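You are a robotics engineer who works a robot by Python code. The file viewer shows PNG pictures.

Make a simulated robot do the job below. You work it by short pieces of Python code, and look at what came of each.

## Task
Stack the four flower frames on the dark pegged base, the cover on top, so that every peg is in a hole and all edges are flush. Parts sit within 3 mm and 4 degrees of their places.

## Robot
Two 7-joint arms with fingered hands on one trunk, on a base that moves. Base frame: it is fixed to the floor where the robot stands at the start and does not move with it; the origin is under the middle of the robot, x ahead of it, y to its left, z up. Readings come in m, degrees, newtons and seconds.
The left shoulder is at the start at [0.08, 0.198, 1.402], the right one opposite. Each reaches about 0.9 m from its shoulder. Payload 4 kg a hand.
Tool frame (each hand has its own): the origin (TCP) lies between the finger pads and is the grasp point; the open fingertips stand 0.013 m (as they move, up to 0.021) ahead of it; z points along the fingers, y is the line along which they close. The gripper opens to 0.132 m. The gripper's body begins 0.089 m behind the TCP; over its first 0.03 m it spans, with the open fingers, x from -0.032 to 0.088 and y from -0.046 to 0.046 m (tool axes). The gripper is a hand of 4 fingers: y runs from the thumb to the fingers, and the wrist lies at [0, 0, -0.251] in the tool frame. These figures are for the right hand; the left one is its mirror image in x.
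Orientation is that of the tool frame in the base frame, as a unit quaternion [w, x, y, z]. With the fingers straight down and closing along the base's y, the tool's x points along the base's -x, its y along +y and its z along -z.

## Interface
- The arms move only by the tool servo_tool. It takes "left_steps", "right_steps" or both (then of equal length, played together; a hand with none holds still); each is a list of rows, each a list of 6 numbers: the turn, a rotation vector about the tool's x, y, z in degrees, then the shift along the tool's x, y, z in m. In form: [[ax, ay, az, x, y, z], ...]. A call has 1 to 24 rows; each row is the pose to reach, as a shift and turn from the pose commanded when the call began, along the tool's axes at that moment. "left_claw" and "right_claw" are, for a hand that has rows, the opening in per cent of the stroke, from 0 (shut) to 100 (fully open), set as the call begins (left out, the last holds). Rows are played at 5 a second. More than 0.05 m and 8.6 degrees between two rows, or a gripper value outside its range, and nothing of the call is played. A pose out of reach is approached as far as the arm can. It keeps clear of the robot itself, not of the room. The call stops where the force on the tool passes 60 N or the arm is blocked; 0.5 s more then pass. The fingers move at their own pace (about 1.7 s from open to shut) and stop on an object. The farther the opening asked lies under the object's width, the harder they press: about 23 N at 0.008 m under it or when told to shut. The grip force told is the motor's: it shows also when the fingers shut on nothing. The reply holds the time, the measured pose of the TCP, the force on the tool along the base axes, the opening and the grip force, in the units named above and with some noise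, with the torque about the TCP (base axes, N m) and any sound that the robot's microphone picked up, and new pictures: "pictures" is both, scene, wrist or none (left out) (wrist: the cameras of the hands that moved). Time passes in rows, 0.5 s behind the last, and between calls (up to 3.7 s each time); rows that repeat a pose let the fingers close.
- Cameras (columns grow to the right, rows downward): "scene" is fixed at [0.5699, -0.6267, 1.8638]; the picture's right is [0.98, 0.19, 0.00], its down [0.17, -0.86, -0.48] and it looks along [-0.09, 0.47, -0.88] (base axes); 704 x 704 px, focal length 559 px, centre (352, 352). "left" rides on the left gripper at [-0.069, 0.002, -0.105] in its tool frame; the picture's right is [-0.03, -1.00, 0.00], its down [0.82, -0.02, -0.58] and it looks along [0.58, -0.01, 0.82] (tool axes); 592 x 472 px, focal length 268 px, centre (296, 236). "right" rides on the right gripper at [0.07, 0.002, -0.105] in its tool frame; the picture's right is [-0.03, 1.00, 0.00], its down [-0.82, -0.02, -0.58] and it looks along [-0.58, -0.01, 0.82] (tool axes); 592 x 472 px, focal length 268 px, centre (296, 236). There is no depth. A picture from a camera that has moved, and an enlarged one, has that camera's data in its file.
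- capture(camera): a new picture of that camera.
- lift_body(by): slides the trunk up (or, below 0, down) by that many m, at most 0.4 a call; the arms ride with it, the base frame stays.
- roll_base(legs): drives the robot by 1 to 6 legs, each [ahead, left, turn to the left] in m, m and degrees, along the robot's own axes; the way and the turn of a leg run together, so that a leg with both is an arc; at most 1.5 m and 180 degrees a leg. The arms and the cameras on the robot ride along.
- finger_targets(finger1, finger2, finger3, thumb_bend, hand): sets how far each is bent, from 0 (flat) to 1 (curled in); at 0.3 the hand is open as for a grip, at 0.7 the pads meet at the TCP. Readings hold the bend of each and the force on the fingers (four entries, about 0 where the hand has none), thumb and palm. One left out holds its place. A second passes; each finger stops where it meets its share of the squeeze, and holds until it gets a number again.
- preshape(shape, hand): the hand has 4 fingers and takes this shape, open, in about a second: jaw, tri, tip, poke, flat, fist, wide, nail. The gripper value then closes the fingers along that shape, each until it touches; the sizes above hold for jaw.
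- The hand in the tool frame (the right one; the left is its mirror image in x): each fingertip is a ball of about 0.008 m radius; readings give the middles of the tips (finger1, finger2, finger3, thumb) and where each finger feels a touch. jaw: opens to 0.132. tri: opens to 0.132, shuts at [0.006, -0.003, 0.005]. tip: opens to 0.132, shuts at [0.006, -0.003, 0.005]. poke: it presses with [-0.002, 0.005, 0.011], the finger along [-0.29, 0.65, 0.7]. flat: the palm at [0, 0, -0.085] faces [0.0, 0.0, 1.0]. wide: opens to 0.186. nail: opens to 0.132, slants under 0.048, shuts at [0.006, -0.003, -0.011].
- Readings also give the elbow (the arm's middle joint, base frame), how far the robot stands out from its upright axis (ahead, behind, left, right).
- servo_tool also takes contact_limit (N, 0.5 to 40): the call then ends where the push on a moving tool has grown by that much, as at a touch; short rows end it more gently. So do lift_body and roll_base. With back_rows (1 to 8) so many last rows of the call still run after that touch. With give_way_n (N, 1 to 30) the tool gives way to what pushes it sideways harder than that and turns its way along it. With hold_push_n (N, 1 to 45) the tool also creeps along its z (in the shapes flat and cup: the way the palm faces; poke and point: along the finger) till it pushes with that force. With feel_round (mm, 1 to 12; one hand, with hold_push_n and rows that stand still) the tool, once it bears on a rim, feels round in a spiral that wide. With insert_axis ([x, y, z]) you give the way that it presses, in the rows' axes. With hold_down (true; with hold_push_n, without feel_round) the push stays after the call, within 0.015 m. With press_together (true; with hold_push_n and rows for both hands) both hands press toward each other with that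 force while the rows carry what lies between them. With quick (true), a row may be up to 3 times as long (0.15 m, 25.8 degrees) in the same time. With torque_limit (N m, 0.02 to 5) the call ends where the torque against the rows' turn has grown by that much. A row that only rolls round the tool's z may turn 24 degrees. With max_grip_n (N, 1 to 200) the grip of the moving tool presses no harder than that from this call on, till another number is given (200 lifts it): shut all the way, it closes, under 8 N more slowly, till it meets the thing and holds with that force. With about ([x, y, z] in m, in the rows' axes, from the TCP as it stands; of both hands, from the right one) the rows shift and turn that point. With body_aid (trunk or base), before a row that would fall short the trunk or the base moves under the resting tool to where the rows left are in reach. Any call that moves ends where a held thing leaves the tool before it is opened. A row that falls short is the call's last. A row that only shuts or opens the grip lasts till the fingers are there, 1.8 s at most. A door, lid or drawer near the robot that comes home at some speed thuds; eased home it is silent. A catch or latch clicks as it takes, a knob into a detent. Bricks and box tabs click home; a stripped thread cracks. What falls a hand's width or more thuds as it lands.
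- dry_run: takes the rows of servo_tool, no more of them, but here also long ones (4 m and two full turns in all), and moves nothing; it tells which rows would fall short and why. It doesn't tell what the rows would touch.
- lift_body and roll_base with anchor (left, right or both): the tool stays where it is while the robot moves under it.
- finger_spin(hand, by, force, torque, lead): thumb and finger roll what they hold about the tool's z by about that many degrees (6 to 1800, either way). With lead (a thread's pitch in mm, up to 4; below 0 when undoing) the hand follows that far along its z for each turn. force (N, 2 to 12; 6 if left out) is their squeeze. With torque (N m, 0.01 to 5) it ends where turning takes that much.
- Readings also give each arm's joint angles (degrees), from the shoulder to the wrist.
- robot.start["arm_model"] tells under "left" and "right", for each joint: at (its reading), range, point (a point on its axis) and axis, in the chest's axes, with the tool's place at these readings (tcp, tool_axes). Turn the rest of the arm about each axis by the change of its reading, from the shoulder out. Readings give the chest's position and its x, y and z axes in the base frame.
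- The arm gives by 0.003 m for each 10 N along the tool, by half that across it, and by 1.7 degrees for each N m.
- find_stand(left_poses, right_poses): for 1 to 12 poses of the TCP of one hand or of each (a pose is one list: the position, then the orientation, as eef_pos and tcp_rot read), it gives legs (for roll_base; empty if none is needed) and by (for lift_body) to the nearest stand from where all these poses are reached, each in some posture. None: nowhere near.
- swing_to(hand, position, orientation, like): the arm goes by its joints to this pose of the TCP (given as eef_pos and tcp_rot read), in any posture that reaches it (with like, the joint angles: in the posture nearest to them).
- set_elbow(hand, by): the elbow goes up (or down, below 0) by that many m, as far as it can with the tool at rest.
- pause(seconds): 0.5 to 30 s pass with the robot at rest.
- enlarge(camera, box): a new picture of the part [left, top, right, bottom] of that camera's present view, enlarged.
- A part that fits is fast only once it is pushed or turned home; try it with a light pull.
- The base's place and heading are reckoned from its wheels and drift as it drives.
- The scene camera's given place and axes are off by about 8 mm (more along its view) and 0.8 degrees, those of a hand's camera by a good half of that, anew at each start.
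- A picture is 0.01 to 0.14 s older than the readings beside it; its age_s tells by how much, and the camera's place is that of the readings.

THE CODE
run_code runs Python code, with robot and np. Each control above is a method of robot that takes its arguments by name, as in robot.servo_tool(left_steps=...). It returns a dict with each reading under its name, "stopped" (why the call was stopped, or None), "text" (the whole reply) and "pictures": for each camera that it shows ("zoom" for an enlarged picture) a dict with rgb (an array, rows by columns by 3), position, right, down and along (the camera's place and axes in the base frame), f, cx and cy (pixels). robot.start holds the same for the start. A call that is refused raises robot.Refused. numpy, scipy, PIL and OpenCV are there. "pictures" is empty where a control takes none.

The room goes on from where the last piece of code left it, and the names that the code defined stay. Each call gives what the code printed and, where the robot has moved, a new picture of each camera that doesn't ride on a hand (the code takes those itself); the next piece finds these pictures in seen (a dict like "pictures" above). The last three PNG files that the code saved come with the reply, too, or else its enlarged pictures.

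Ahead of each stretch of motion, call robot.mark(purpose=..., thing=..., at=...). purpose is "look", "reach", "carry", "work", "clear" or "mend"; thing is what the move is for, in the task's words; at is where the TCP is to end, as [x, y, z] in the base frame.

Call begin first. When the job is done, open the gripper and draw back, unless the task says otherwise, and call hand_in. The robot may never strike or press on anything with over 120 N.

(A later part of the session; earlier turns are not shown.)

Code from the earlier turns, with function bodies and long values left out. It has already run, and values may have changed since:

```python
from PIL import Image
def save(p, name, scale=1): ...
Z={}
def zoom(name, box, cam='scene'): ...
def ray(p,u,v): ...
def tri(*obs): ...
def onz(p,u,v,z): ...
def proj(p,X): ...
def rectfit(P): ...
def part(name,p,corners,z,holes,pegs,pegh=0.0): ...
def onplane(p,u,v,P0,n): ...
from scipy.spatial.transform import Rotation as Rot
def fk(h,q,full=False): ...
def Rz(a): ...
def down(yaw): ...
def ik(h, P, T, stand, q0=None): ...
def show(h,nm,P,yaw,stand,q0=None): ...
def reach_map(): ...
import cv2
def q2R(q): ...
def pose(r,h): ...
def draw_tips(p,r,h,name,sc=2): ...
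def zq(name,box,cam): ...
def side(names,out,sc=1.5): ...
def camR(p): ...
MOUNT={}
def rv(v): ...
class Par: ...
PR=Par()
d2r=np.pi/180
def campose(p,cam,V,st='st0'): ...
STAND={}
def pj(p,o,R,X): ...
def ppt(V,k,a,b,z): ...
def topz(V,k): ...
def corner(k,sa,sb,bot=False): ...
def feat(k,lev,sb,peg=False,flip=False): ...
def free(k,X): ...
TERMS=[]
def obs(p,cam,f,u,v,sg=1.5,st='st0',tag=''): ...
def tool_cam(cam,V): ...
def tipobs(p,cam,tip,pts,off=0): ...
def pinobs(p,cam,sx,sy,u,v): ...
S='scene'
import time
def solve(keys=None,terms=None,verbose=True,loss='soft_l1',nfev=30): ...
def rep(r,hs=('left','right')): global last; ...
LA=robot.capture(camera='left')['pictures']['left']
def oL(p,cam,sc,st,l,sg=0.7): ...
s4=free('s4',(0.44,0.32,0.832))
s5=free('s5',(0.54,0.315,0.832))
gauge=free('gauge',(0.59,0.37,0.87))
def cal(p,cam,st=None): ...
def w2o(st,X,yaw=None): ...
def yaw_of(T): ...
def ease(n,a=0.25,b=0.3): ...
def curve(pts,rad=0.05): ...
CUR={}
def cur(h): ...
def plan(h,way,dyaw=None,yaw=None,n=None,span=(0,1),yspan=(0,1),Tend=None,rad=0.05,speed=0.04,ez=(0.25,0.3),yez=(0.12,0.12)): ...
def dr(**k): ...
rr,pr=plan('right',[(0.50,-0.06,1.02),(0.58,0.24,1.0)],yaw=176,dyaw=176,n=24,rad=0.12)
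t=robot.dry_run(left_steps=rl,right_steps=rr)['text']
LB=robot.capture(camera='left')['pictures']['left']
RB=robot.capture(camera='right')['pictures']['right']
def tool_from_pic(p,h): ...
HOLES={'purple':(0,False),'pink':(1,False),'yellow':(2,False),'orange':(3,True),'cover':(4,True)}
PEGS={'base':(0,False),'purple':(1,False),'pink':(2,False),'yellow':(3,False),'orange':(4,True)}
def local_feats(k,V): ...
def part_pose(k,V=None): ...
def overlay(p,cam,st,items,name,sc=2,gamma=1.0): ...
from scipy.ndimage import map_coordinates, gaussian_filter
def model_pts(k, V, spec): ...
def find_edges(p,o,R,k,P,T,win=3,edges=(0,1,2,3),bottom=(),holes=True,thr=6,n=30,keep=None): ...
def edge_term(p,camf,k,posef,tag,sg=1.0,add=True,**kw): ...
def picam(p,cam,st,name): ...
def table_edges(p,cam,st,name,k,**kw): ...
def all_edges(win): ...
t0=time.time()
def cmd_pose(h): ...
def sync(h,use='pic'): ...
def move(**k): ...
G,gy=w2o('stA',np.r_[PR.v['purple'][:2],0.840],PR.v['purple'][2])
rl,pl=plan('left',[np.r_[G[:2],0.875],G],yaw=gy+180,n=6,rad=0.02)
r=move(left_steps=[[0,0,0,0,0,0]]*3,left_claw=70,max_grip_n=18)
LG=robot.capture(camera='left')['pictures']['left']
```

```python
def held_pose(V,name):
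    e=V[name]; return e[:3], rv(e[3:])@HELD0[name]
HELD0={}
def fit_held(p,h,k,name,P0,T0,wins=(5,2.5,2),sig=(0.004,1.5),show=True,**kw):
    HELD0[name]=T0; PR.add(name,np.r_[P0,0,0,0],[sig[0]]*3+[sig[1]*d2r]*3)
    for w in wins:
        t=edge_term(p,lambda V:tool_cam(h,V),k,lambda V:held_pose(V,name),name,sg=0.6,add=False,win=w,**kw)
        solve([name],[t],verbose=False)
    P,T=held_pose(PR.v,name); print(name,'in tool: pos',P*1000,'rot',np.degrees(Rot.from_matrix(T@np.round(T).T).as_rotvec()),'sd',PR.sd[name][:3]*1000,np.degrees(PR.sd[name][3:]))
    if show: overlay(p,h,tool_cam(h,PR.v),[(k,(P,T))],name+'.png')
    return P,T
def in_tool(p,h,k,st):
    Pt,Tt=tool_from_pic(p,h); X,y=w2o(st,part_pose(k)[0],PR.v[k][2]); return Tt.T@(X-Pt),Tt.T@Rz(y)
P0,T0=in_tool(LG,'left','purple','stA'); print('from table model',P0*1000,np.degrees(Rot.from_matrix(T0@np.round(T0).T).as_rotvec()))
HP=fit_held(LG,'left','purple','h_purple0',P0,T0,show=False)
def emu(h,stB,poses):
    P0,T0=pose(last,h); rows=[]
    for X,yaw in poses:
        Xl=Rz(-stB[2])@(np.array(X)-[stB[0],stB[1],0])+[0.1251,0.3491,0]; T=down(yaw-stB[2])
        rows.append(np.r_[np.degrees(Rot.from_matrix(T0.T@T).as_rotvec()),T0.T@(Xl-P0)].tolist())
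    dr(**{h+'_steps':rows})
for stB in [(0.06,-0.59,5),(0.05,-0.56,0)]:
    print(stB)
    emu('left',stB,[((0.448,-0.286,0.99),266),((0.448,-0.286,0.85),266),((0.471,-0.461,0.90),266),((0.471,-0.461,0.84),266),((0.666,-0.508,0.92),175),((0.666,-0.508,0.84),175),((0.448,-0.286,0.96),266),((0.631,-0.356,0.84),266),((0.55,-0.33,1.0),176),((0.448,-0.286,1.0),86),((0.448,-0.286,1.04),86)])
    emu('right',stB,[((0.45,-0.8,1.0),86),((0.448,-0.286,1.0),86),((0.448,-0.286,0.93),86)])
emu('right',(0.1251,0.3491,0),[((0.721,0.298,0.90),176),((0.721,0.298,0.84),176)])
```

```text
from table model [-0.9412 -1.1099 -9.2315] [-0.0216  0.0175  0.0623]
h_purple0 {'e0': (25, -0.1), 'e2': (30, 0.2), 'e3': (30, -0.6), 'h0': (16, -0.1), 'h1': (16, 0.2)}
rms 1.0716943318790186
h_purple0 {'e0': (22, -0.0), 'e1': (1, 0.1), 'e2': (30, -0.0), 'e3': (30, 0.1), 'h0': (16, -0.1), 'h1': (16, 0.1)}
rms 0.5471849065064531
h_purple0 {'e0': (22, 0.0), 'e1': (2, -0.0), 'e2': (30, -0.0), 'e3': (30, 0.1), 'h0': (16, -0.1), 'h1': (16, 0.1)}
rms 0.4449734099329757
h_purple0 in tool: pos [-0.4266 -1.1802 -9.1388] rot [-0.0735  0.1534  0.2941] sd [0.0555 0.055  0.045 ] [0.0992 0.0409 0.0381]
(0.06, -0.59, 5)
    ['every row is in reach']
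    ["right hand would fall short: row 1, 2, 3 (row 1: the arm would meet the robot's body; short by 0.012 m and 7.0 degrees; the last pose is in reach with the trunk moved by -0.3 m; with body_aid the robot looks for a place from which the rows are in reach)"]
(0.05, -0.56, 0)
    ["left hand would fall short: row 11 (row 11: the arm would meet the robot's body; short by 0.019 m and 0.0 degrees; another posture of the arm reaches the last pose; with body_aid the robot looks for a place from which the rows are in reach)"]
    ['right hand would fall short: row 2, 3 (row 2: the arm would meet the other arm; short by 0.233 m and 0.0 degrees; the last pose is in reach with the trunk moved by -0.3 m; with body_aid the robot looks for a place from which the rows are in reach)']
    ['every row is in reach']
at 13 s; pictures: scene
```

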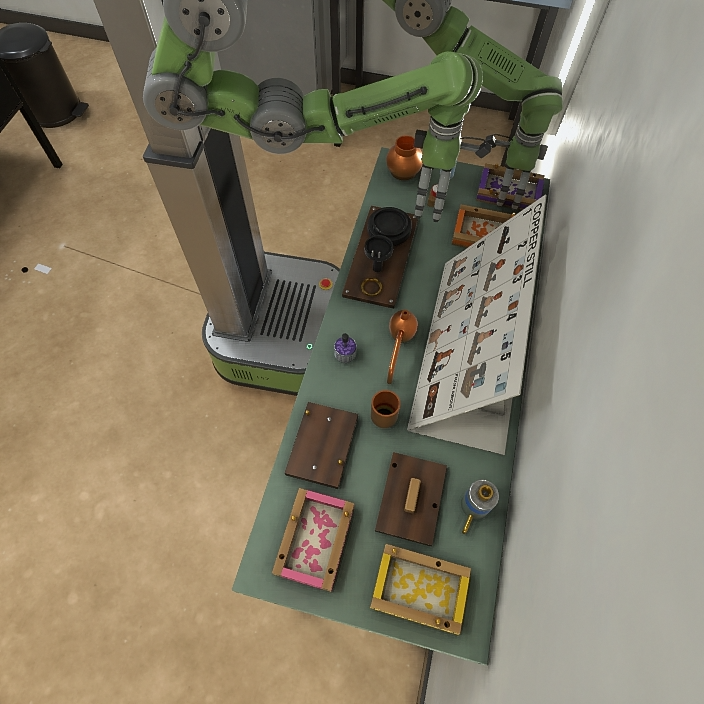

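```python
sync('left'); sync('right')
Go,oy=w2o('stA',np.r_[PR.v['orange'][:2],0.840],PR.v['orange'][2]); print(Go,oy)
P0=CUR['left'][0]
rl,pl=plan('left',[P0+[-0.004,0,0.125],(0.523,0.623,0.975)],yaw=265.9,dyaw=91,n=20,rad=0.07,yspan=(0.32,1),ez=(0.35,0.25))
rr,pr=plan('right',[(0.69,0.296,0.975),np.r_[Go[:2],0.90]],yaw=oy+180,n=20,span=(0.4,1),rad=0.07)
for (a,T),(b,_) in zip(pl,pr): print(a,round(yaw_of(T)),b)
t=robot.dry_run(left_steps=rl,right_steps=rr)['text']; print(t)
assert 'every row' in t
robot.mark(purpose='carry',thing='purple flower frame',at=[0.448,-0.286,0.853])
r=move(left_steps=rl,right_steps=rr)
RC=robot.capture(camera='right')['pictures']['right']; overlay(RC,'right','stA',['orange'],'RC.png')
LC=robot.capture(camera='left')['pictures']['left']
HP=fit_held(LC,'left','purple','h_purple',*HP)
```

```text
left cmd [0.7667 0.4467 0.8396] pic [0.7684 0.4448 0.8383] read [0.7674 0.4465 0.8384] yaw pic 174.95 read 175.07 z [-0.0003  0.0004 -1.    ]
right cmd [0.578  0.2392 1.0013] pic [0.5779 0.2403 1.0003] read [0.5779 0.2388 1.0005] yaw pic 176.09 read 176.10 z [ 0.0031 -0.001  -1.    ]
[0.7208 0.2986 0.84  ] -4.168837404604141
left rows 20 len 0.401 dyaw 91.0 max step 0.029 / 7.6 deg
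right rows 20 len 0.199 dyaw -0.3 max step 0.023 / 0.0 deg
[0.7684 0.4448 0.8403] 175 [0.5779 0.2403 1.0003]
[0.7682 0.4448 0.8465] 175 [0.5779 0.2403 1.0003]
[0.7679 0.4448 0.8567] 175 [0.5779 0.2403 1.0003]
[0.7674 0.4448 0.871 ] 175 [0.5779 0.2403 1.0003]
[0.7668 0.4448 0.8894] 175 [0.5779 0.2403 1.0003]
[0.765  0.4457 0.9118] 175 [0.5779 0.2403 1.0003]
[0.7572 0.4508 0.9365] 176 [0.5779 0.2403 1.0003]
[0.7405 0.4627 0.9561] -179 [0.5779 0.2403 1.0003]
[0.7187 0.4786 0.9647] -171 [0.5813 0.242  0.9995]
[0.6957 0.4956 0.9666] -164 [0.5913 0.247  0.9973]
[0.6726 0.5126 0.9677] -156 [0.6081 0.2553 0.9935]
[0.6496 0.5296 0.9689] -149 [0.6282 0.2653 0.9889]
[0.6266 0.5465 0.97  ] -141 [0.6481 0.275  0.9832]
[0.6036 0.5635 0.9711] -133 [0.6674 0.2838 0.9747]
[0.5806 0.5805 0.9722] -126 [0.6852 0.2911 0.9624]
[0.5598 0.5958 0.9732] -118 [0.7    0.296  0.9457]
[0.5437 0.6077 0.974 ] -111 [0.7099 0.2977 0.9265]
[0.5322 0.6162 0.9746] -103 [0.7159 0.2982 0.9118]
[0.5253 0.6213 0.9749] -96 [0.7196 0.2985 0.9029]
[0.523 0.623 0.975] -94 [0.7208 0.2986 0.9   ]
every row is in reach
left fingertips at the last pose, as now bent (base frame): [[0.576, 0.603, 0.969], [0.578, 0.639, 0.969], [0.465, 0.647, 0.97], [0.461, 0.611, 0.969]]
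right fingertips at the last pose, as now bent (base frame): [[0.734, 0.228, 0.895], [0.698, 0.23, 0.895], [0.708, 0.368, 0.896], [0.744, 0.366, 0.895]]
stopped: None clock 17.1 base [0.1251, 0.3491, 0.2] chest z 1.4052
  left [0.5202 0.6262 0.9748] yaw -94.30 z-axis [-0.0027  0.0029 -1.    ] F [-0.9, 0.0, -2.7] Tq [-0.02, 0.02, 0.01] w 0.0994 g 18.1 q [14.2, -24.0, 49.3, 93.0, 104.7, 164.9, 86.4]
  right [0.7198 0.2972 0.9007] yaw 175.76 z-axis [ 0.0019 -0.0021 -1.    ] F [-0.2, -0.5, -0.4] Tq [0.0, -0.04, 0.01] w 0.122 g 0.1 q [-16.0, 22.6, 36.5, 29.9, 145.4, 107.8, -104.2]
  > left joints allow a turn about the tool's z of: [100.0, -80.0]
  > right joints allow a turn about the tool's z of: [280.0, -70.0]
h_purple {'e0': (26, 0.2), 'e2': (30, 0.6), 'e3': (30, -0.0), 'h0': (16, -0.0), 'h1': (16, 0.0)}
rms 0.6068643879093352
h_purple {'e0': (27, 0.1), 'e1': (4, -0.1), 'e2': (30, 0.1), 'e3': (30, 0.1), 'h0': (16, -0.0), 'h1': (16, 0.2)}
rms 0.5090162372040705
h_purple {'e0': (27, -0.0), 'e1': (5, 0.0), 'e2': (30, 0.1), 'e3': (30, 0.1), 'h0': (16, -0.0), 'h1': (16, 0.2)}
rms 0.432994618169566
h_purple in tool: pos [-0.2802 -1.2315 -8.8461] rot [0.0619 0.3379 0.364 ] sd [0.0462 0.055  0.0444] [0.0994 0.0412 0.0369]
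at 17 s; pictures: scene, RC.png, h_purple.png
```

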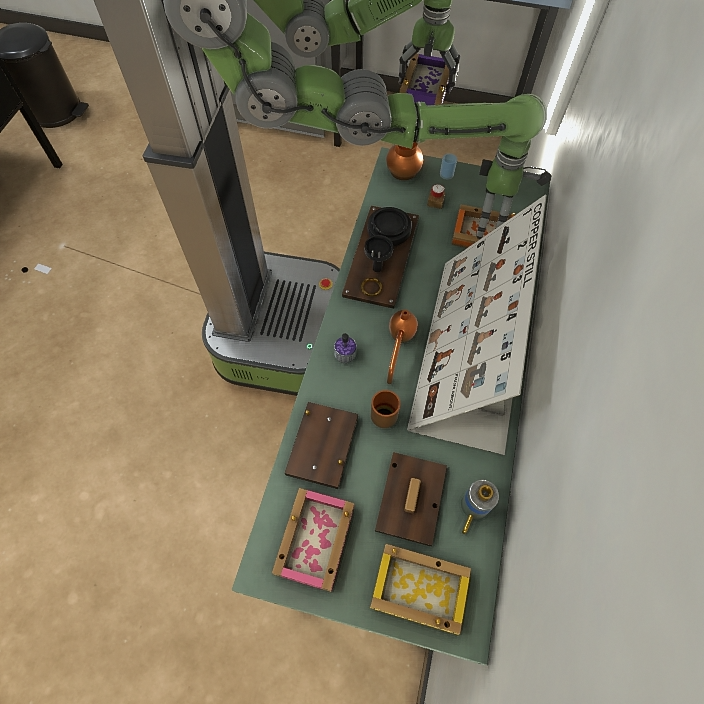

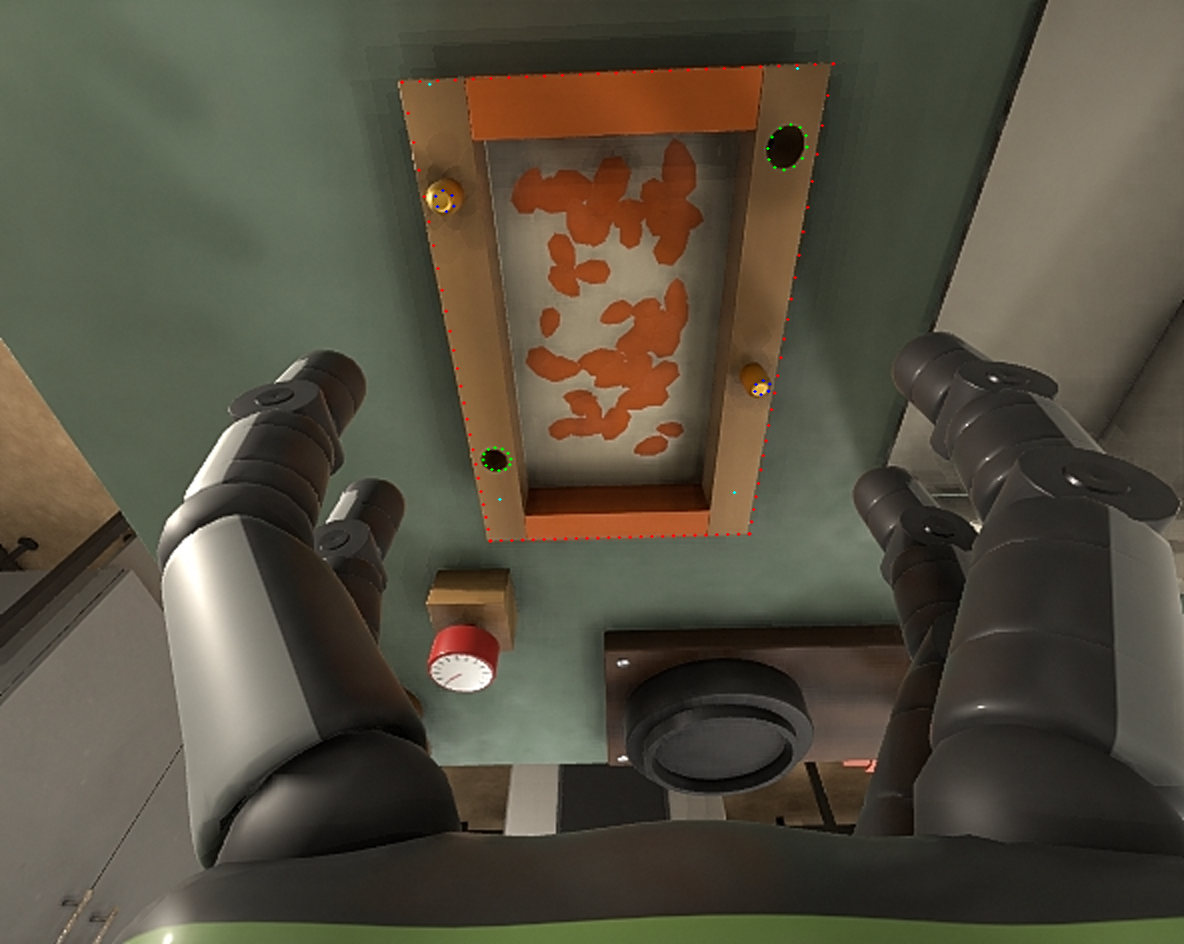

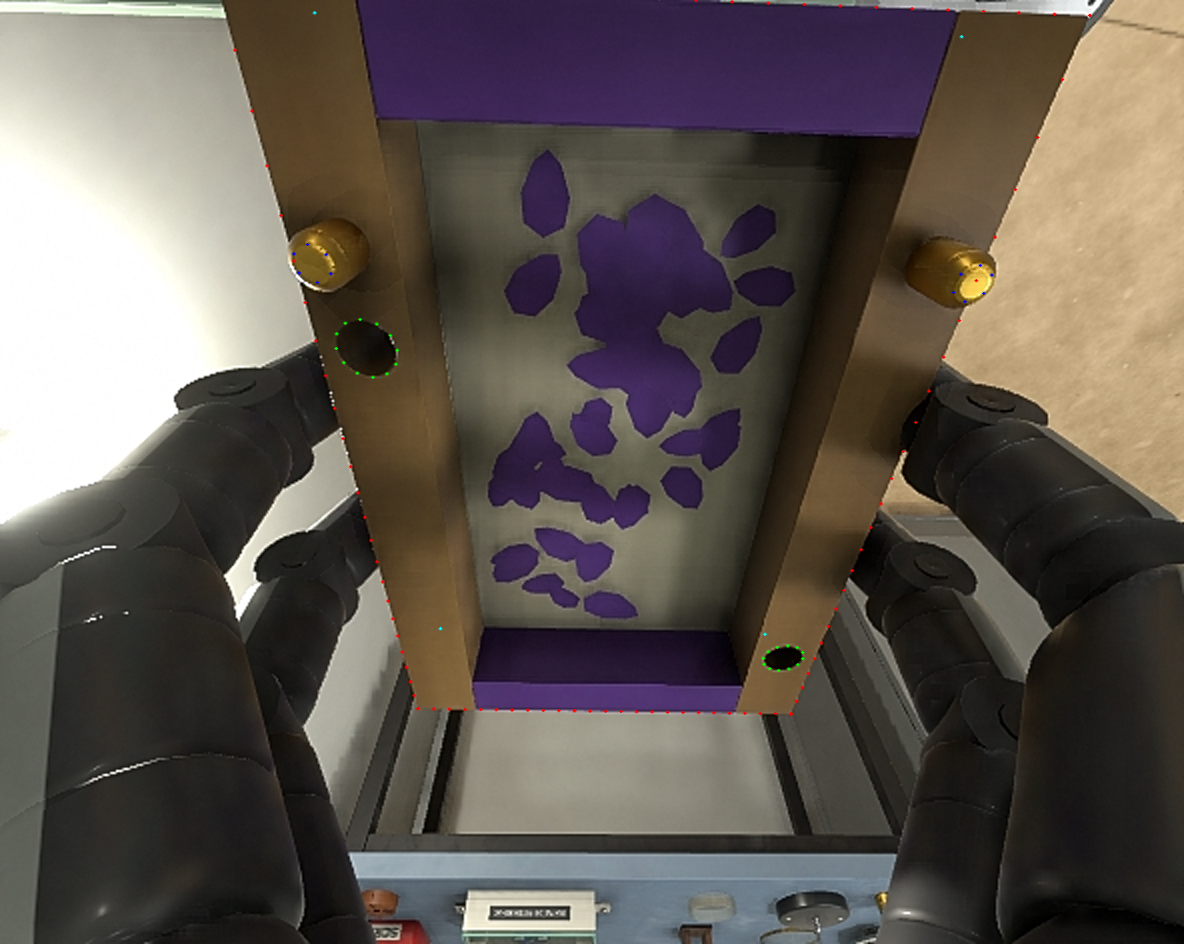

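```python
def picam(p,cam,st,name):
    if cam=='scene': return lambda V: campose(p,cam,V)
    if name not in PR.v: PR.add(name,np.zeros(6),[0.0007]*3+[0.1*d2r]*3)
    def f(V):
        o,R=campose(p,cam,V,st); return o+V[name][:3], rv(V[name][3:])@R
    return f
for k in ('pLA','pLB','pRB'): PR.s[k][:]=[0.0007]*3+[0.1*d2r]*3
table_edges(RC,'right','stA','pRC','orange',win=3); table_edges(LG,'left','stA','pLG','purple',win=2.5,edges=(0,2,3))
oL(RC,'right',2,'stA',[(s4,622,759),(s5,624,664),(gauge,462,673)],1.0)
solve(verbose=['scene','left','right','zt','dim','purple','orange','pat','stA','pRC','pLG'])
def sync(h,w=(0.5,0.25,0.25)):
    Pc,Pm,T=cmd_pose(h); Pr_,Tr_=pose(last,h)
    print(h,'cmd',Pc,'pic',Pm,'read',Pr_,'yaw pic %.2f read %.2f'%(yaw_of(T),yaw_of(Tr_)),'z',T[:,2],Tr_[:,2])
    Tm=Rot.from_matrix([T,Tr_]).mean().as_matrix()
    CUR[h]=(w[0]*Pc+w[1]*Pm+w[2]*Pr_,Tm); return CUR[h]
sync('right')
Go,oy=w2o('stA',np.r_[PR.v['orange'][:2],0.840],PR.v['orange'][2]); print(Go,oy)
rr,pr=plan('right',[np.r_[Go[:2],0.875],Go],yaw=oy+180,n=6,rad=0.02)
robot.mark(purpose='reach',thing='orange flower frame',at=Go.tolist())
r=move(right_steps=rr)
r=move(right_steps=[[0,0,0,0,0,0]]*3,right_claw=70,max_grip_n=18)
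print(r['right_fingertips'],r['right_finger forces'],r['right_bend'])
RG=robot.capture(camera='right')['pictures']['right']
P0,T0=in_tool(RG,'right','orange','stA'); print('from table model',P0*1000,np.degrees(Rot.from_matrix(T0@np.round(T0).T).as_rotvec()))
HO=fit_held(RG,'right','orange','h_orange0',P0,T0)
```

```text
pRC:orange {'e0': (29, -1.6), 'e1': (30, -0.2), 'e2': (29, 1.0), 'e3': (30, -0.8), 'h0': (16, 0.1), 'h1': (16, -0.3)}
pLG:purple {'e0': (23, -0.1), 'e2': (30, 0.2), 'e3': (30, -0.6), 'h0': (16, -0.1), 'h1': (16, 0.2)}
scene [-0.002  -0.0011 -0.0041 -0.0007 -0.0015 -0.0073] +- [0.0019 0.0012 0.0016 0.0011 0.0017 0.0011]
left [ 0.0037  0.0047  0.0123  0.0017 -0.0012  0.0044] +- [0.0002 0.0002 0.001  0.0013 0.0013 0.001 ]
right [ 0.002  -0.0087 -0.0033  0.0001  0.003   0.0055] +- [0.0002 0.0003 0.001  0.0013 0.001  0.0009]
zt [0.8203] +- [0.0011]
dim [0.1495 0.1038 0.0272 0.0143 0.0109] +- [0.0002 0.0001 0.0004 0.0005 0.0005]
purple [ 0.7693  0.4474 -0.0893] +- [0.001  0.0008 0.0019]
orange [ 0.7226  0.3    -0.0729] +- [0.0008 0.0007 0.002 ]
pat [ 0.05   -0.0299 -0.0459 -0.046   0.0202  0.052  -0.0578  0.0357  0.005  -0.05  ] +- [0.0002 0.0001 0.0002 0.0002 0.0002 0.0002 0.0002 0.0002 0.0002 0.0002]
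stA [0.0017 0.0009 0.0009] +- [0.0008 0.0009 0.0013]
pRC [-0.0001 -0.0007 -0.0007 -0.0009  0.0003  0.0007] +- [0.0003 0.0004 0.0003 0.0016 0.0015 0.0014]
pLG [-0.0003 -0.0002  0.0001  0.0001  0.0014  0.0019] +- [0.0003 0.0003 0.0003 0.0015 0.0014 0.0013]
rms 0.439983940025714
  big right(204,156) [-2.1  2.4]
  big scene(545,668) [ 1.  -4.4]
right cmd [0.721  0.2977 0.9005] pic [0.7195 0.2984 0.8995] read [0.7198 0.2972 0.9007] yaw pic 175.57 read 175.76 z [ 0.0007 -0.0028 -1.    ] [ 0.0019 -0.0021 -1.    ]
[0.7209 0.2986 0.84  ] -4.225852968586543
right rows 6 len 0.060 dyaw 0.1 max step 0.014 / 0.0 deg
stopped: None clock 19.4 base [0.1251, 0.3491, 0.2] chest z 1.4052
  right [0.721  0.2993 0.8405] yaw 175.64 z-axis [-0.0038  0.0042 -1.    ] F [0.0, -0.2, -0.1] Tq [-0.02, 0.01, 0.03] w 0.122 g 0.1 q [-15.9, 30.8, 22.1, 25.8, 152.1, 94.3, -98.3]
  > right joints allow a turn about the tool's z of: [270.0, -70.0]
stopped: None clock 20.7 base [0.1251, 0.3491, 0.2] chest z 1.4052
  right [0.7205 0.297  0.842 ] yaw 175.64 z-axis [-0.0038  0.0042 -1.    ] F [-0.6, -1.3, -0.7] Tq [0.0, -0.06, 0.0] w 0.1008 g 18.0 q [-15.8, 30.5, 22.3, 26.0, 152.0, 94.4, -98.4]
  > right joints allow a turn about the tool's z of: [270.0, -70.0]
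[[0.0181, 0.0561, 0.0058], [-0.0176, 0.0557, 0.0058], [-0.0173, -0.0581, 0.0052], [0.0188, -0.0589, 0.0068]] [15.3, 15.3, 16.1, 0.1, 14.1, 0.0] [0.41, 0.41, 0.4, 0.39]
from table model [ 0.7379  1.2657 -7.6811] [-0.2563  0.2545 -0.0994]
h_orange0 {'e0': (19, -3.8), 'e1': (30, -0.8), 'e2': (20, 3.7), 'e3': (30, 1.1), 'h0': (10, 0.4), 'h1': (16, -1.0)}
rms 2.3293693780509246
  big h_orange0 [-7.8 -1.1 -0.7  1.3 -1.6 -5.8  1.3  1. ]
h_orange0 {'e0': (25, -0.6), 'e1': (30, 0.0), 'e2': (30, 0.2), 'e3': (30, 0.0), 'h0': (16, 0.4), 'h1': (16, -0.2)}
rms 0.6018974739142583
h_orange0 {'e0': (28, 0.1), 'e1': (30, 0.0), 'e2': (29, 0.1), 'e3': (30, -0.0), 'h0': (16, 0.2), 'h1': (16, -0.2)}
rms 0.3810213163427842
h_orange0 in tool: pos [ 0.4396 -0.905  -8.2249] rot [-0.0989  0.4069 -0.1473] sd [0.0246 0.0594 0.051 ] [0.1159 0.0522 0.0325]
at 21 s; pictures: scene, h_orange0.png
```

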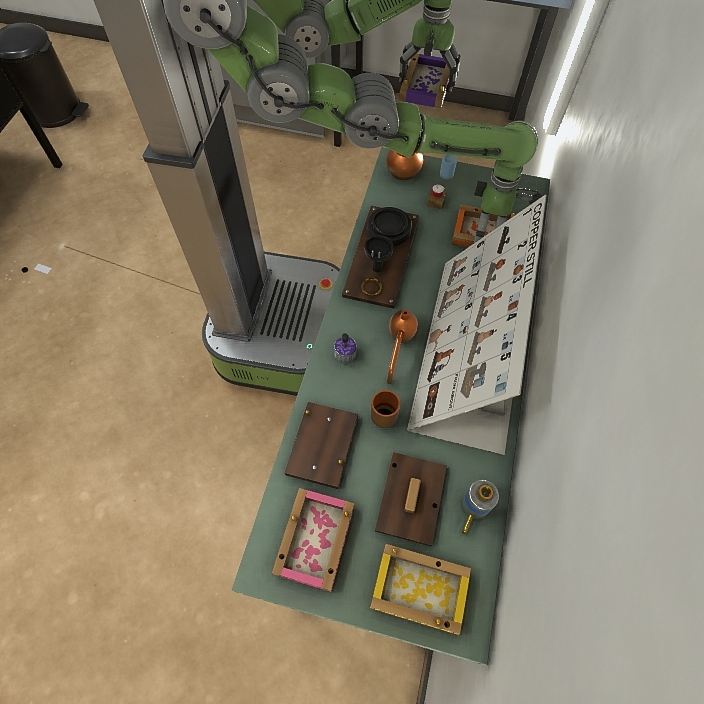

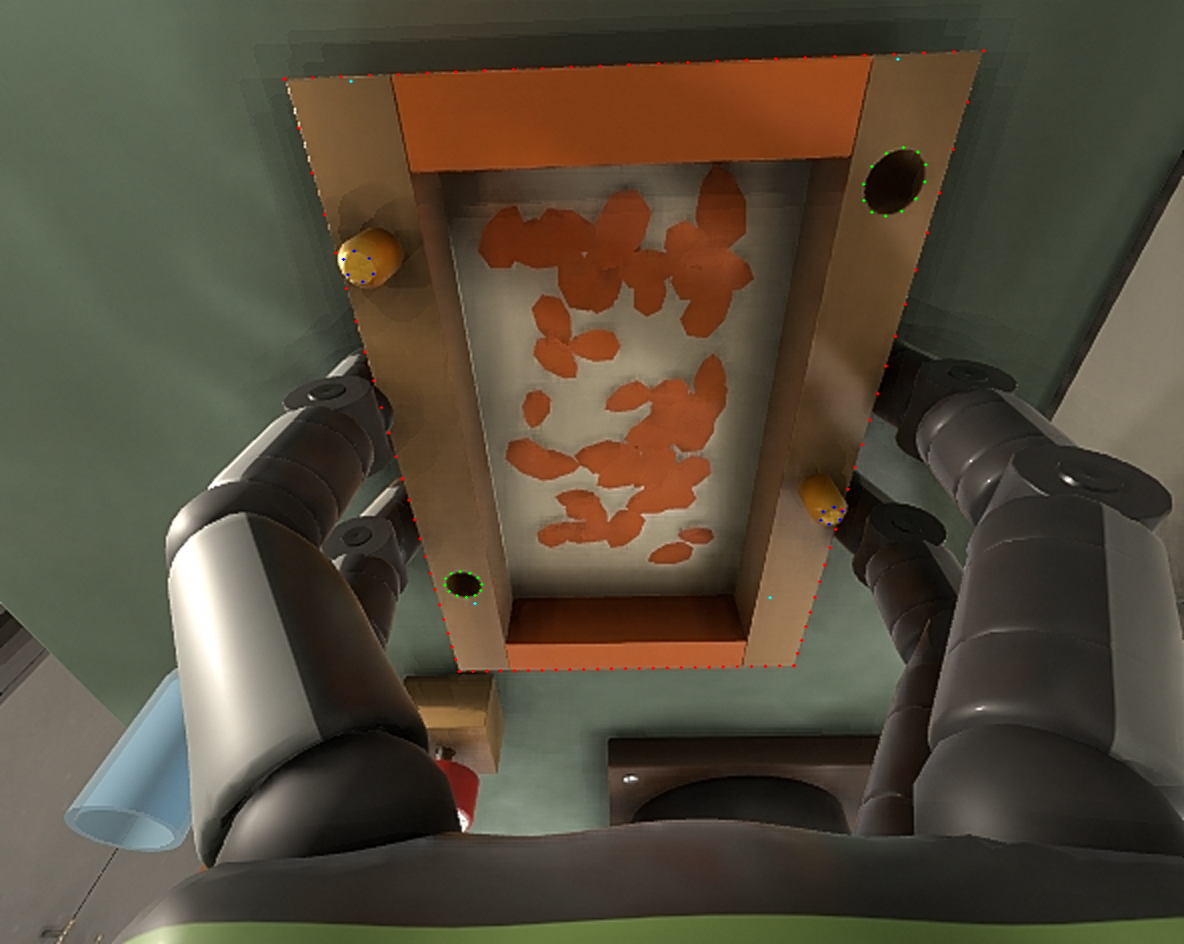

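```python
sync('right')
P0=CUR['right'][0]
rr,pr=plan('right',[P0+[-0.004,0.002,0.125],(0.60,0.275,0.985),(0.56,0.15,0.985)],yaw=86,dyaw=-90,n=20,rad=0.07,yspan=(0.34,1),ez=(0.3,0.25))
for (a,T) in pr: print(a,round(yaw_of(T)))
t=robot.dry_run(right_steps=rr)['text']; print(t)
assert 'every row' in t
robot.mark(purpose='carry',thing='orange flower frame',at=[0.448,-0.286,0.934])
r=move(right_steps=rr)
```

```text
right cmd [0.7204 0.2987 0.8396] pic [0.7202 0.3    0.8398] read [0.7205 0.297  0.842 ] yaw pic 175.68 read 175.64 z [-0.0041  0.0048 -1.    ] [-0.0038  0.0042 -1.    ]
right rows 20 len 0.346 dyaw -89.7 max step 0.024 / 7.7 deg
[0.7203 0.2986 0.8423] 176
[0.7201 0.2987 0.8482] 176
[0.7198 0.2989 0.8582] 176
[0.7194 0.2991 0.8721] 176
[0.7188 0.2994 0.89  ] 176
[0.7171 0.2995 0.9118] 176
[0.711  0.2987 0.9348] 176
[0.6985 0.2963 0.9548] 172
[0.6796 0.2924 0.9686] 165
[0.6573 0.2876 0.9753] 157
[0.635  0.2799 0.9789] 149
[0.6152 0.267  0.9818] 142
[0.599  0.2496 0.9837] 134
[0.5869 0.2291 0.9847] 126
[0.5782 0.2069 0.985 ] 118
[0.5716 0.1864 0.985 ] 111
[0.5666 0.1705 0.985 ] 103
[0.5629 0.1591 0.985 ] 95
[0.5607 0.1523 0.985 ] 88
[0.56  0.15  0.985] 86
every row is in reach
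right fingertips at the last pose, as now bent (base frame): [[0.504, 0.135, 0.979], [0.507, 0.171, 0.979], [0.62, 0.164, 0.979], [0.619, 0.128, 0.978]]
stopped: None clock 25.8 base [0.1251, 0.3491, 0.2] chest z 1.4036
  right [0.5602 0.1504 0.9846] yaw 86.51 z-axis [-0.0015 -0.0042 -1.    ] F [0.2, 0.0, -1.7] Tq [-0.02, 0.01, 0.01] w 0.1006 g 18.1 q [0.0, -28.3, 69.4, 71.1, 120.0, 147.3, -56.3]
  > right joints allow a turn about the tool's z of: [240.0, -130.0]
at 26 s; pictures: scene
```

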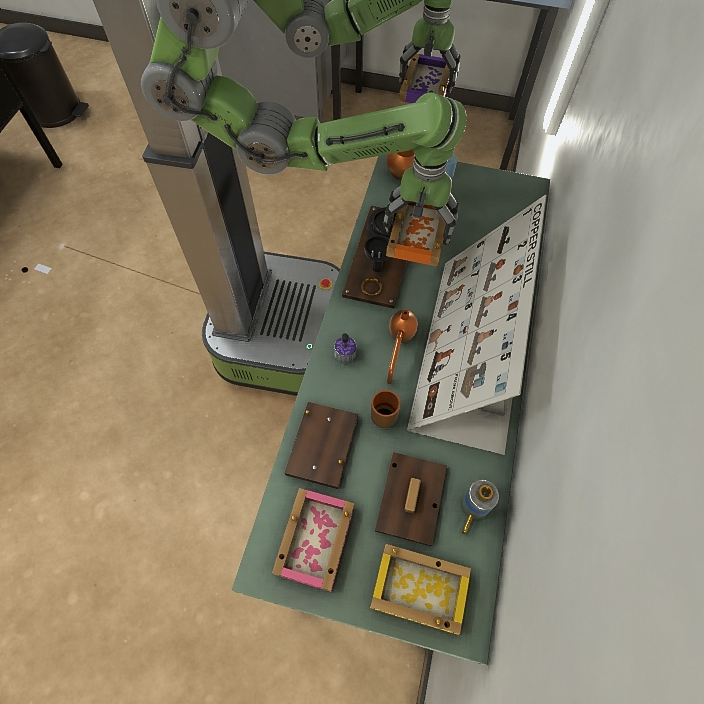

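```python
RD1=robot.capture(camera='right')['pictures']['right']; HO=fit_held(RD1,'right','orange','h_orange',*HO,show=False)
zq('heldO_A',[360,175,478,293],'scene'); rOA=last
robot.mark(purpose='carry',thing='purple flower frame',at=[0.448,-0.286,0.853])
r=rep(robot.roll_base(legs=[[-0.072,-0.911,0]])); CUR.clear()
STAND['stB']=(0.053,-0.562); PR.add('stB',np.zeros(3),[.02,.02,2*d2r])
LD=robot.capture(camera='left')['pictures']['left']; RD2=robot.capture(camera='right')['pictures']['right']
overlay(LD,'left','stB',['cover','yellow','base'],'LD.png',1.5); overlay(RD2,'right','stB',['cover','yellow','pink'],'RD.png',1.5)
zoom('hp1',[262,375,380,493])
```

```text
h_orange {'e0': (29, 0.4), 'e1': (30, 0.1), 'e2': (24, 0.6), 'e3': (30, -0.5), 'h0': (16, 0.2), 'h1': (16, 0.1)}
rms 0.7507780383272766
h_orange {'e0': (28, 0.0), 'e1': (30, -0.0), 'e2': (29, 0.3), 'e3': (30, 0.1), 'h0': (16, 0.2), 'h1': (16, -0.1)}
rms 0.6454381985937909
h_orange {'e0': (29, 0.0), 'e1': (30, -0.0), 'e2': (28, 0.3), 'e3': (30, 0.0), 'h0': (16, 0.3), 'h1': (16, -0.0)}
rms 0.6186785122398388
h_orange in tool: pos [ 0.5822 -0.893  -7.9568] rot [-0.1227  0.2014 -0.2014] sd [0.0256 0.0603 0.0529] [0.1177 0.0542 0.0338]
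stopped: None clock 31.4 base [0.0519, -0.5566, -0.4] chest z 1.4039
  left [ 0.447  -0.28    0.9762] yaw -94.62 z-axis [ 0.0014 -0.0015 -1.    ] F [1.3, -0.4, -1.4] Tq [-0.03, 0.02, -0.04] w 0.0994 g 17.8 q [14.3, -23.7, 49.1, 93.0, 105.0, 164.8, 86.4]
  right [ 0.4853 -0.7579  0.9845] yaw 86.19 z-axis [ 0.0015  0.0014 -1.    ] F [-0.4, 1.0, -2.5] Tq [0.01, 0.0, 0.0] w 0.0994 g 17.4 q [0.4, -28.4, 69.3, 71.6, 120.6, 147.1, -56.4]
at 31 s; pictures: scene, LD.png, RD.png, hp1.png
```

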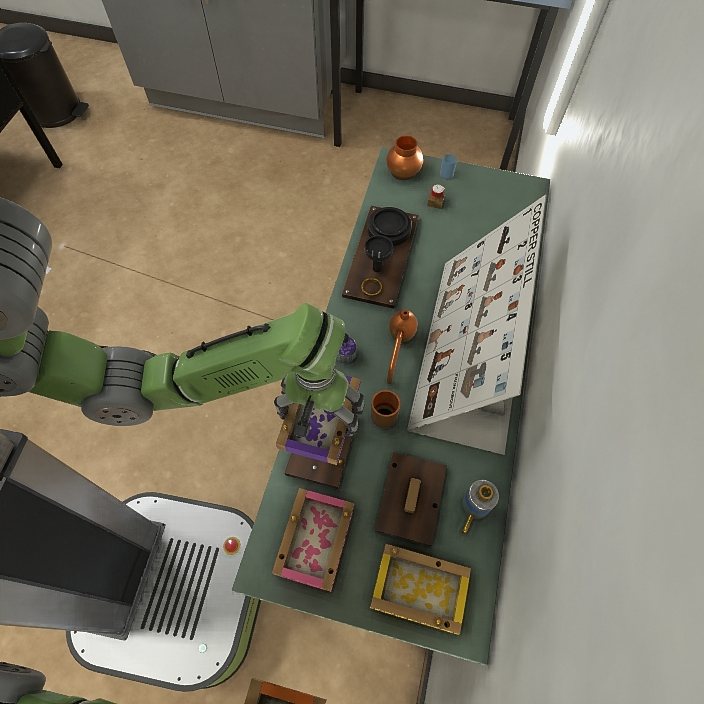

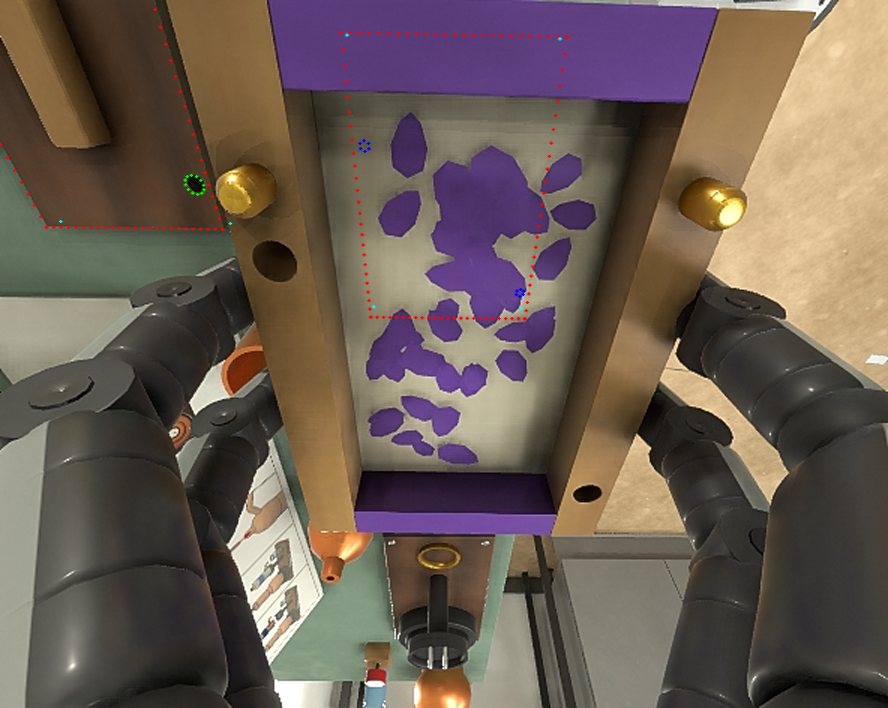

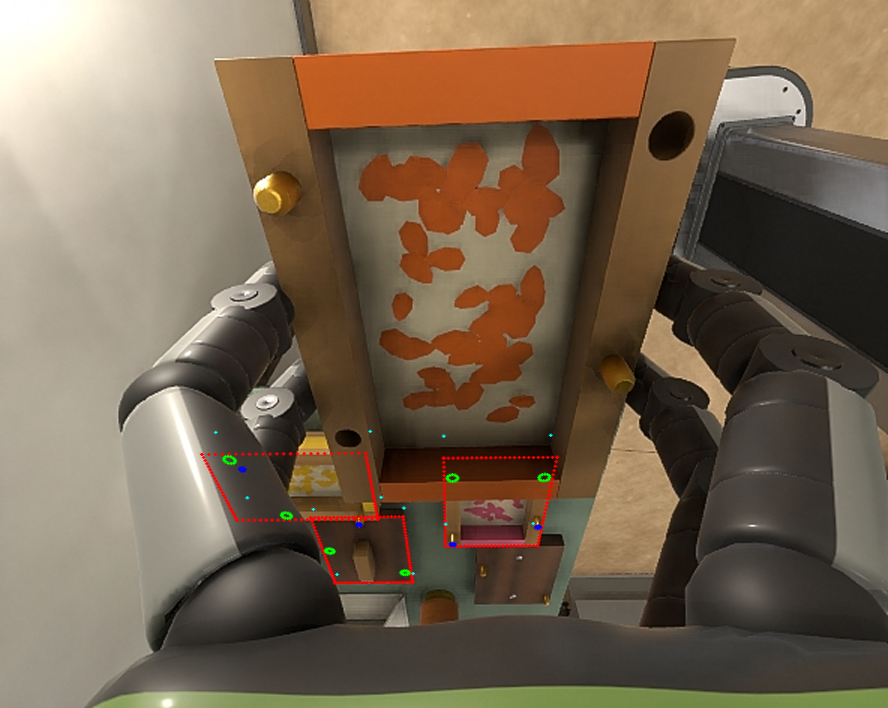

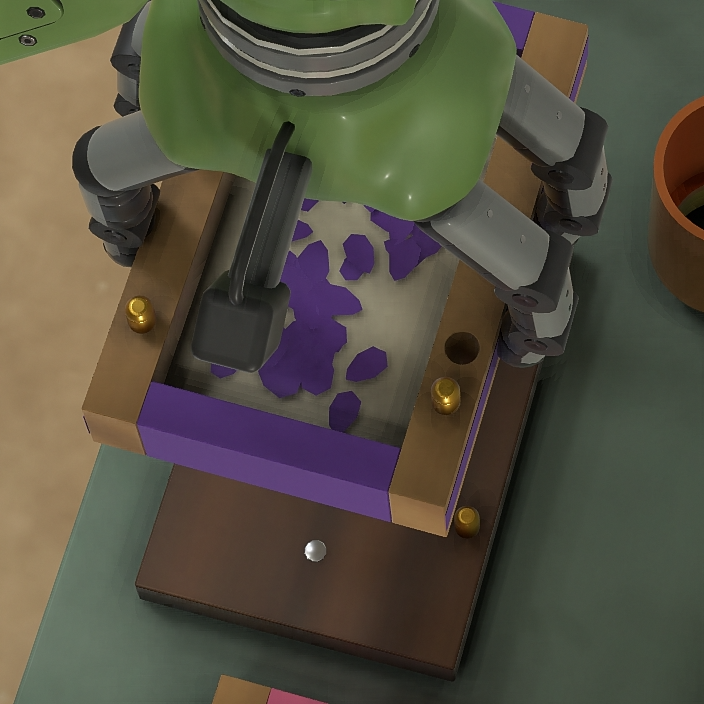

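```python
def o2w(V,st,P,T):
    s=V[st]; c=np.r_[STAND.get(st,(0,0)),0]; Q=rv([0,0,s[2]]); return Q@(P-c)+c+np.r_[s[:2],0],Q@T
def held_world(name,st,Pt,Tt,H,sp=(0.0007,0.0007,0.0007),sr=0.12):
    if name not in PR.v: PR.add(name,np.zeros(6),list(sp)+[sr*d2r]*3)
    def f(V):
        P,T=o2w(V,st,Pt+Tt@H[0],Tt@H[1]); return P+V[name][:3],rv(V[name][3:])@T
    return f
def meas_tool(h):
    Pm,T=tool_from_pic(robot.capture(camera=h)['pictures'][h],h); Pr_,Tr_=pose(last,h)
    return (Pm+Pr_)/2,Rot.from_matrix([T,Tr_]).mean().as_matrix()
HP=fit_held(LD,'left','purple','h_purple',*HP,show=False,wins=(2.5,2))
Pt,Tt=meas_tool('left'); fw=held_world('w1','stB',Pt,Tt,HP,sp=(.001,.001,.001))
table_edges(LD,'left','stB','pLD','cover',win=3,edges=(0,3),keep=lambda uv,X: uv[0]<148 and uv[1]<160)
overlay(Z['hp1'],'scene',None,[('purple',fw(PR.v)),'base'],'a.png',1.5)
```

```text
h_purple {'e0': (27, 0.1), 'e1': (4, 0.2), 'e2': (29, -0.1), 'e3': (29, -0.2), 'h0': (16, 0.0), 'h1': (16, 0.3)}
rms 0.5287659418158052
h_purple {'e0': (26, 0.1), 'e1': (5, 0.0), 'e2': (29, 0.0), 'e3': (29, 0.0), 'h0': (16, -0.0), 'h1': (16, 0.2)}
rms 0.43210606558773007
h_purple in tool: pos [-0.2395 -1.2231 -8.9293] rot [0.0393 0.3577 0.3742] sd [0.0465 0.0578 0.0451] [0.1059 0.0422 0.0375]
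pLD:cover {'e0': (16, -1.4), 'e3': (29, 0.5), 'h1': (16, -0.3)}
at 31 s; pictures: a.png
```

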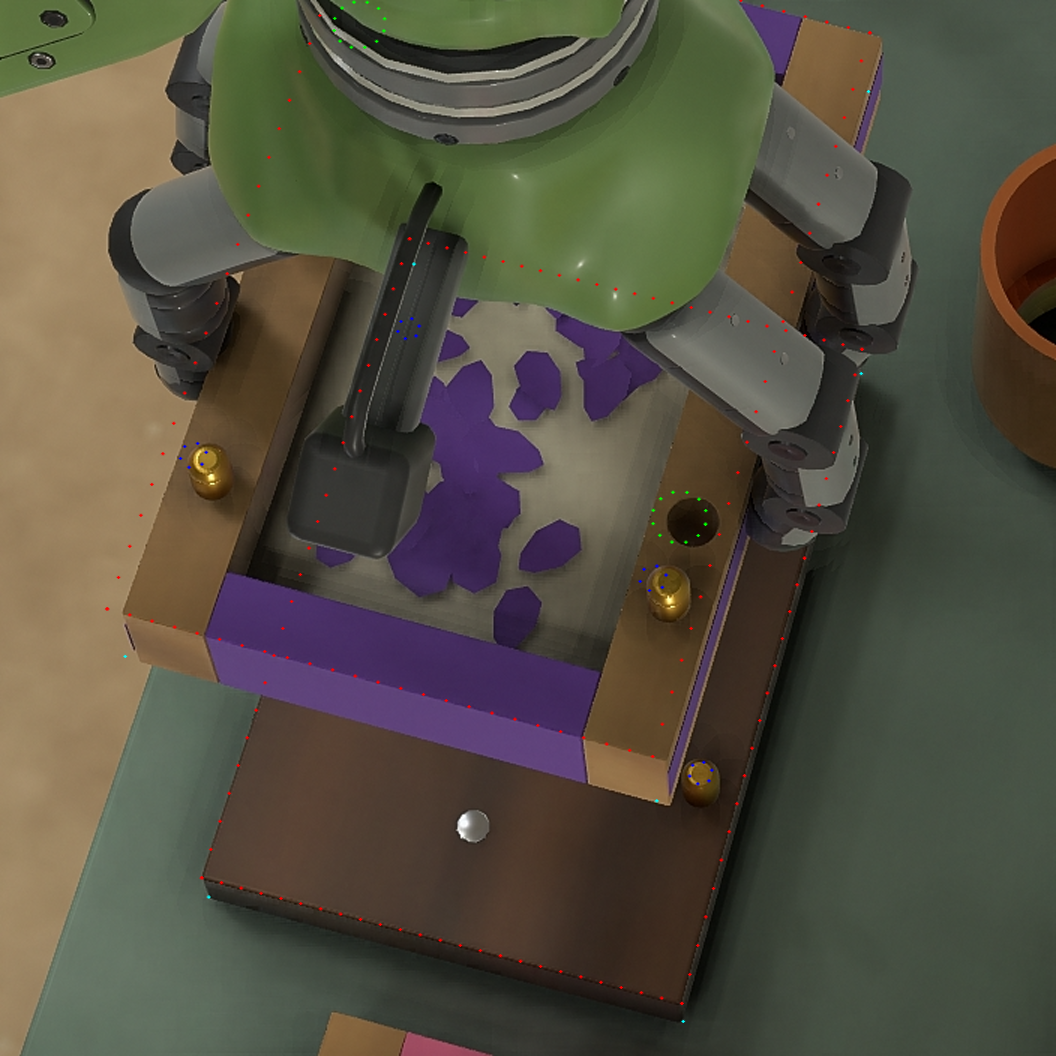

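```python
def hpt(fw,k,kind,i,bot=False):
    def f(V):
        P,T=fw(V); top,th,H,G=local_feats(k,V); X={'c':top,'h':H,'g':G}[kind][i]-np.array([0,0,th if bot else 0]); return P+T@X
    return f
n0=len(TERMS)
for f,u,v in [(hpt(fw,'purple','c',1),83,409),(hpt(fw,'purple','c',2),447,504),(hpt(fw,'purple','c',3),588,24),(hpt(fw,'purple','h',1),461,348),(hpt(fw,'purple','c',1,True),93,441),(hpt(fw,'purple','c',2,True),447,536)]: obs(Z['hp1'],S,f,u,v)
solve(['stB','w1'],TERMS[n0:])
sc=lambda p:(lambda V:campose(p,'scene',V))
edge_term(Z['hp1'],sc(Z['hp1']),'purple',fw,'hp1',sg=2,win=3,edges=(0,1,3),bottom=(1,))
oL(LD,'left',1.5,'stB',[(lambda V:V['s3'],330,577),(lambda V:V['s2'],392,543),(lambda V:V['s1'],485,543)],1.0)
solve(verbose=['scene','left','right','zt','dim','base','pat','stB','w1','pLD','pegh'])
```

```text
stB [ 0.0036 -0.0015  0.0036] +- [0.0013 0.0017 0.0033]
w1 [ 0.     -0.     -0.0004 -0.0003  0.0002  0.    ] +- [0.001  0.001  0.0009 0.0021 0.0021 0.0021]
rms 0.5830427758422703
hp1 {'e0': (12, -0.2), 'e1': (30, -0.9), 'e3': (6, 1.4), 'h1': (16, 0.4), 'b1': (29, -1.3)}
scene [-0.0025 -0.0011 -0.0038 -0.0007 -0.002  -0.0074] +- [0.0018 0.0011 0.0015 0.0011 0.0016 0.0011]
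left [ 0.0037  0.0047  0.0119  0.002  -0.0013  0.0043] +- [0.0002 0.0002 0.0009 0.0012 0.0012 0.001 ]
right [ 0.002  -0.0087 -0.0037  0.0001  0.0028  0.0055] +- [0.0002 0.0003 0.0009 0.0013 0.0009 0.0009]
zt [0.8206] +- [0.0009]
dim [0.1495 0.1038 0.0273 0.0143 0.0111] +- [0.0002 0.0001 0.0003 0.0005 0.0005]
pegh [0.0108] +- [0.0004]
base [ 0.448  -0.2858  1.4984] +- [0.0004 0.0004 0.0015]
pat [ 0.05   -0.0299 -0.0459 -0.046   0.0202  0.052  -0.0578  0.0357  0.005  -0.05  ] +- [0.0002 0.0001 0.0002 0.0002 0.0002 0.0002 0.0001 0.0002 0.0002 0.0002]
stB [ 0.0024 -0.0011  0.0023] +- [0.0011 0.0013 0.0022]
w1 [ 0.0008 -0.0001 -0.0003 -0.0003  0.0003  0.0001] +- [0.0007 0.0007 0.0009 0.0019 0.002  0.0018]
pLD [-0.0003  0.0001 -0.0001  0.0002  0.0005 -0.0001] +- [0.0006 0.0006 0.0007 0.0016 0.0016 0.0016]
rms 0.42714476248786304
  big right(204,156) [-2.2  2.3]
  big scene(545,668) [ 1.  -4.4]
at 31 s; pictures: none, as the robot has not moved
```

```python
def rel_rows(Fc,Fd,H,n,lat=(0,0.75),ez=(0.3,0.4)):
    # tool poses in world for current and desired frame poses
    Tc=Fc[1]@H[1].T; Pc=Fc[0]-Tc@H[0]; Td=Fd[1]@H[1].T; Pd=Fd[0]-Td@H[0]
    u=ease(n,*ez); w=np.clip((u-lat[0])/(lat[1]-lat[0]),0,1); d=Pd-Pc; rvv=Rot.from_matrix(Tc.T@Td).as_rotvec()
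    print('shift world mm',d*1000,'turn',np.degrees(rvv))
    return [np.r_[np.degrees(rvv)*w[i],Tc.T@np.r_[d[:2]*w[i],d[2]*u[i]]].round(5).tolist() for i in range(n)]
def level_top(i,V=None):
    V=V or PR.v; return topz(V,'base')+i*V['dim'][2]
def slot(i,k,gap=0.0):
    V=PR.v; th=V['dim'][4 if k=='cover' else 2]; fl=HOLES[k][1]
    return np.r_[V['base'][:2],level_top(i-1)+th+gap], rv([0,0,V['base'][2]+(np.pi if fl else 0)])
sync('left')
rows=rel_rows(fw(PR.v),slot(1,'purple',0.017),HP,7)
dr(left_steps=rows)
robot.mark(purpose='carry',thing='purple flower frame',at=[0.446,-0.285,0.853])
r=move(left_steps=rows)
def measure_held(h,k,H,st,name,lev,box,show=True,edges=(0,1,2,3),bottom=None,wins=(8,3,2.5)):
    p=robot.capture(camera=h)['pictures'][h]
    H=fit_held(p,h,k,'h_'+k,*H,show=False,wins=(2.5,2))
    Pt,Tt=meas_tool(h); f=held_world(name,st,Pt,Tt,H,sp=(.003,.003,.0007),sr=0.15); PR.s[name][5]=0.6*d2r
    z=zq(name,box,'scene'); pred=f(PR.v)
    near=3 if HOLES[k][1] else 1
    for w in wins:
        t=edge_term(z,sc(z),k,f,name,sg=2,win=w,add=False,edges=edges,bottom=(near,) if bottom is None else bottom)
        solve([name],[t],verbose=False)
    F=f(PR.v); D=slot(lev,k)
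    for nm,G in (('robot says',pred),('scene says',F)):
        print(nm,'offset from slot mm',(G[0]-D[0])*1000,'rot deg',np.degrees(Rot.from_matrix(G[1]@D[1].T).as_rotvec()))
    if show: overlay(z,'scene',None,[(k,F)],name+'.png',1.5)
    return H,F
HP,Fp=measure_held('left','purple',HP,'stB','w2',1,[265,385,375,495])
```

```text
left cmd [ 0.4486 -0.2809  0.9759] pic [ 0.4476 -0.2816  0.9768] read [ 0.447  -0.28    0.9762] yaw pic -94.58 read -94.62 z [ 0.0012  0.0017 -1.    ] [ 0.0014 -0.0015 -1.    ]
shift world mm [  -0.5252   -4.6593 -105.8752] turn [ 0.0146 -0.3484 -0.6923]
    ['every row is in reach']
stopped: None clock 33.2 base [0.0519, -0.5567, -0.4] chest z 1.4035
  left [ 0.448  -0.2856  0.8694] yaw -93.81 z-axis [ 0.0025 -0.0086 -1.    ] F [-0.2, 0.0, -2.6] Tq [0.03, -0.02, -0.02] w 0.0994 g 18.5 q [13.8, -15.0, 23.5, 96.0, 132.6, 131.4, 115.0]
  > left joints allow a turn about the tool's z of: [300.0, -60.0]
h_purple {'e0': (28, -0.4), 'e1': (3, -0.2), 'e2': (30, -0.2), 'e3': (30, -0.5), 'h0': (16, -0.1), 'h1': (16, 0.3)}
rms 0.5390910751433032
h_purple {'e0': (27, 0.0), 'e1': (5, -0.1), 'e2': (30, 0.1), 'e3': (29, -0.1), 'h0': (16, -0.0), 'h1': (16, 0.2)}
rms 0.4332186449132387
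h_purple in tool: pos [-0.244  -1.2958 -9.2264] rot [-0.05    0.3519  0.3934] sd [0.0462 0.0559 0.0452] [0.102  0.0418 0.0369]
w2 {'e0': (13, -1.0), 'e1': (28, -0.2), 'e2': (8, 0.8), 'e3': (8, 0.5), 'h1': (16, 0.2), 'b1': (30, -0.4)}
rms 0.45395107192358586
w2 {'e0': (11, -0.3), 'e1': (29, 0.1), 'e2': (20, -1.6), 'e3': (9, 0.0), 'h1': (16, 0.2), 'b1': (30, -0.1)}
rms 0.2936933445146877
w2 {'e0': (12, -0.6), 'e1': (29, 0.1), 'e2': (20, -1.3), 'e3': (9, 0.1), 'h1': (16, 0.0), 'b1': (30, -0.1)}
rms 0.3184261617072474
robot says offset from slot mm [ 0.6573  0.0175 16.7416] rot deg [-0.1379 -0.2552  0.0347]
scene says offset from slot mm [ 0.5867 -0.1337 17.    ] rot deg [-0.1636 -0.1907  0.0173]
at 33 s; pictures: scene, w2.png
```

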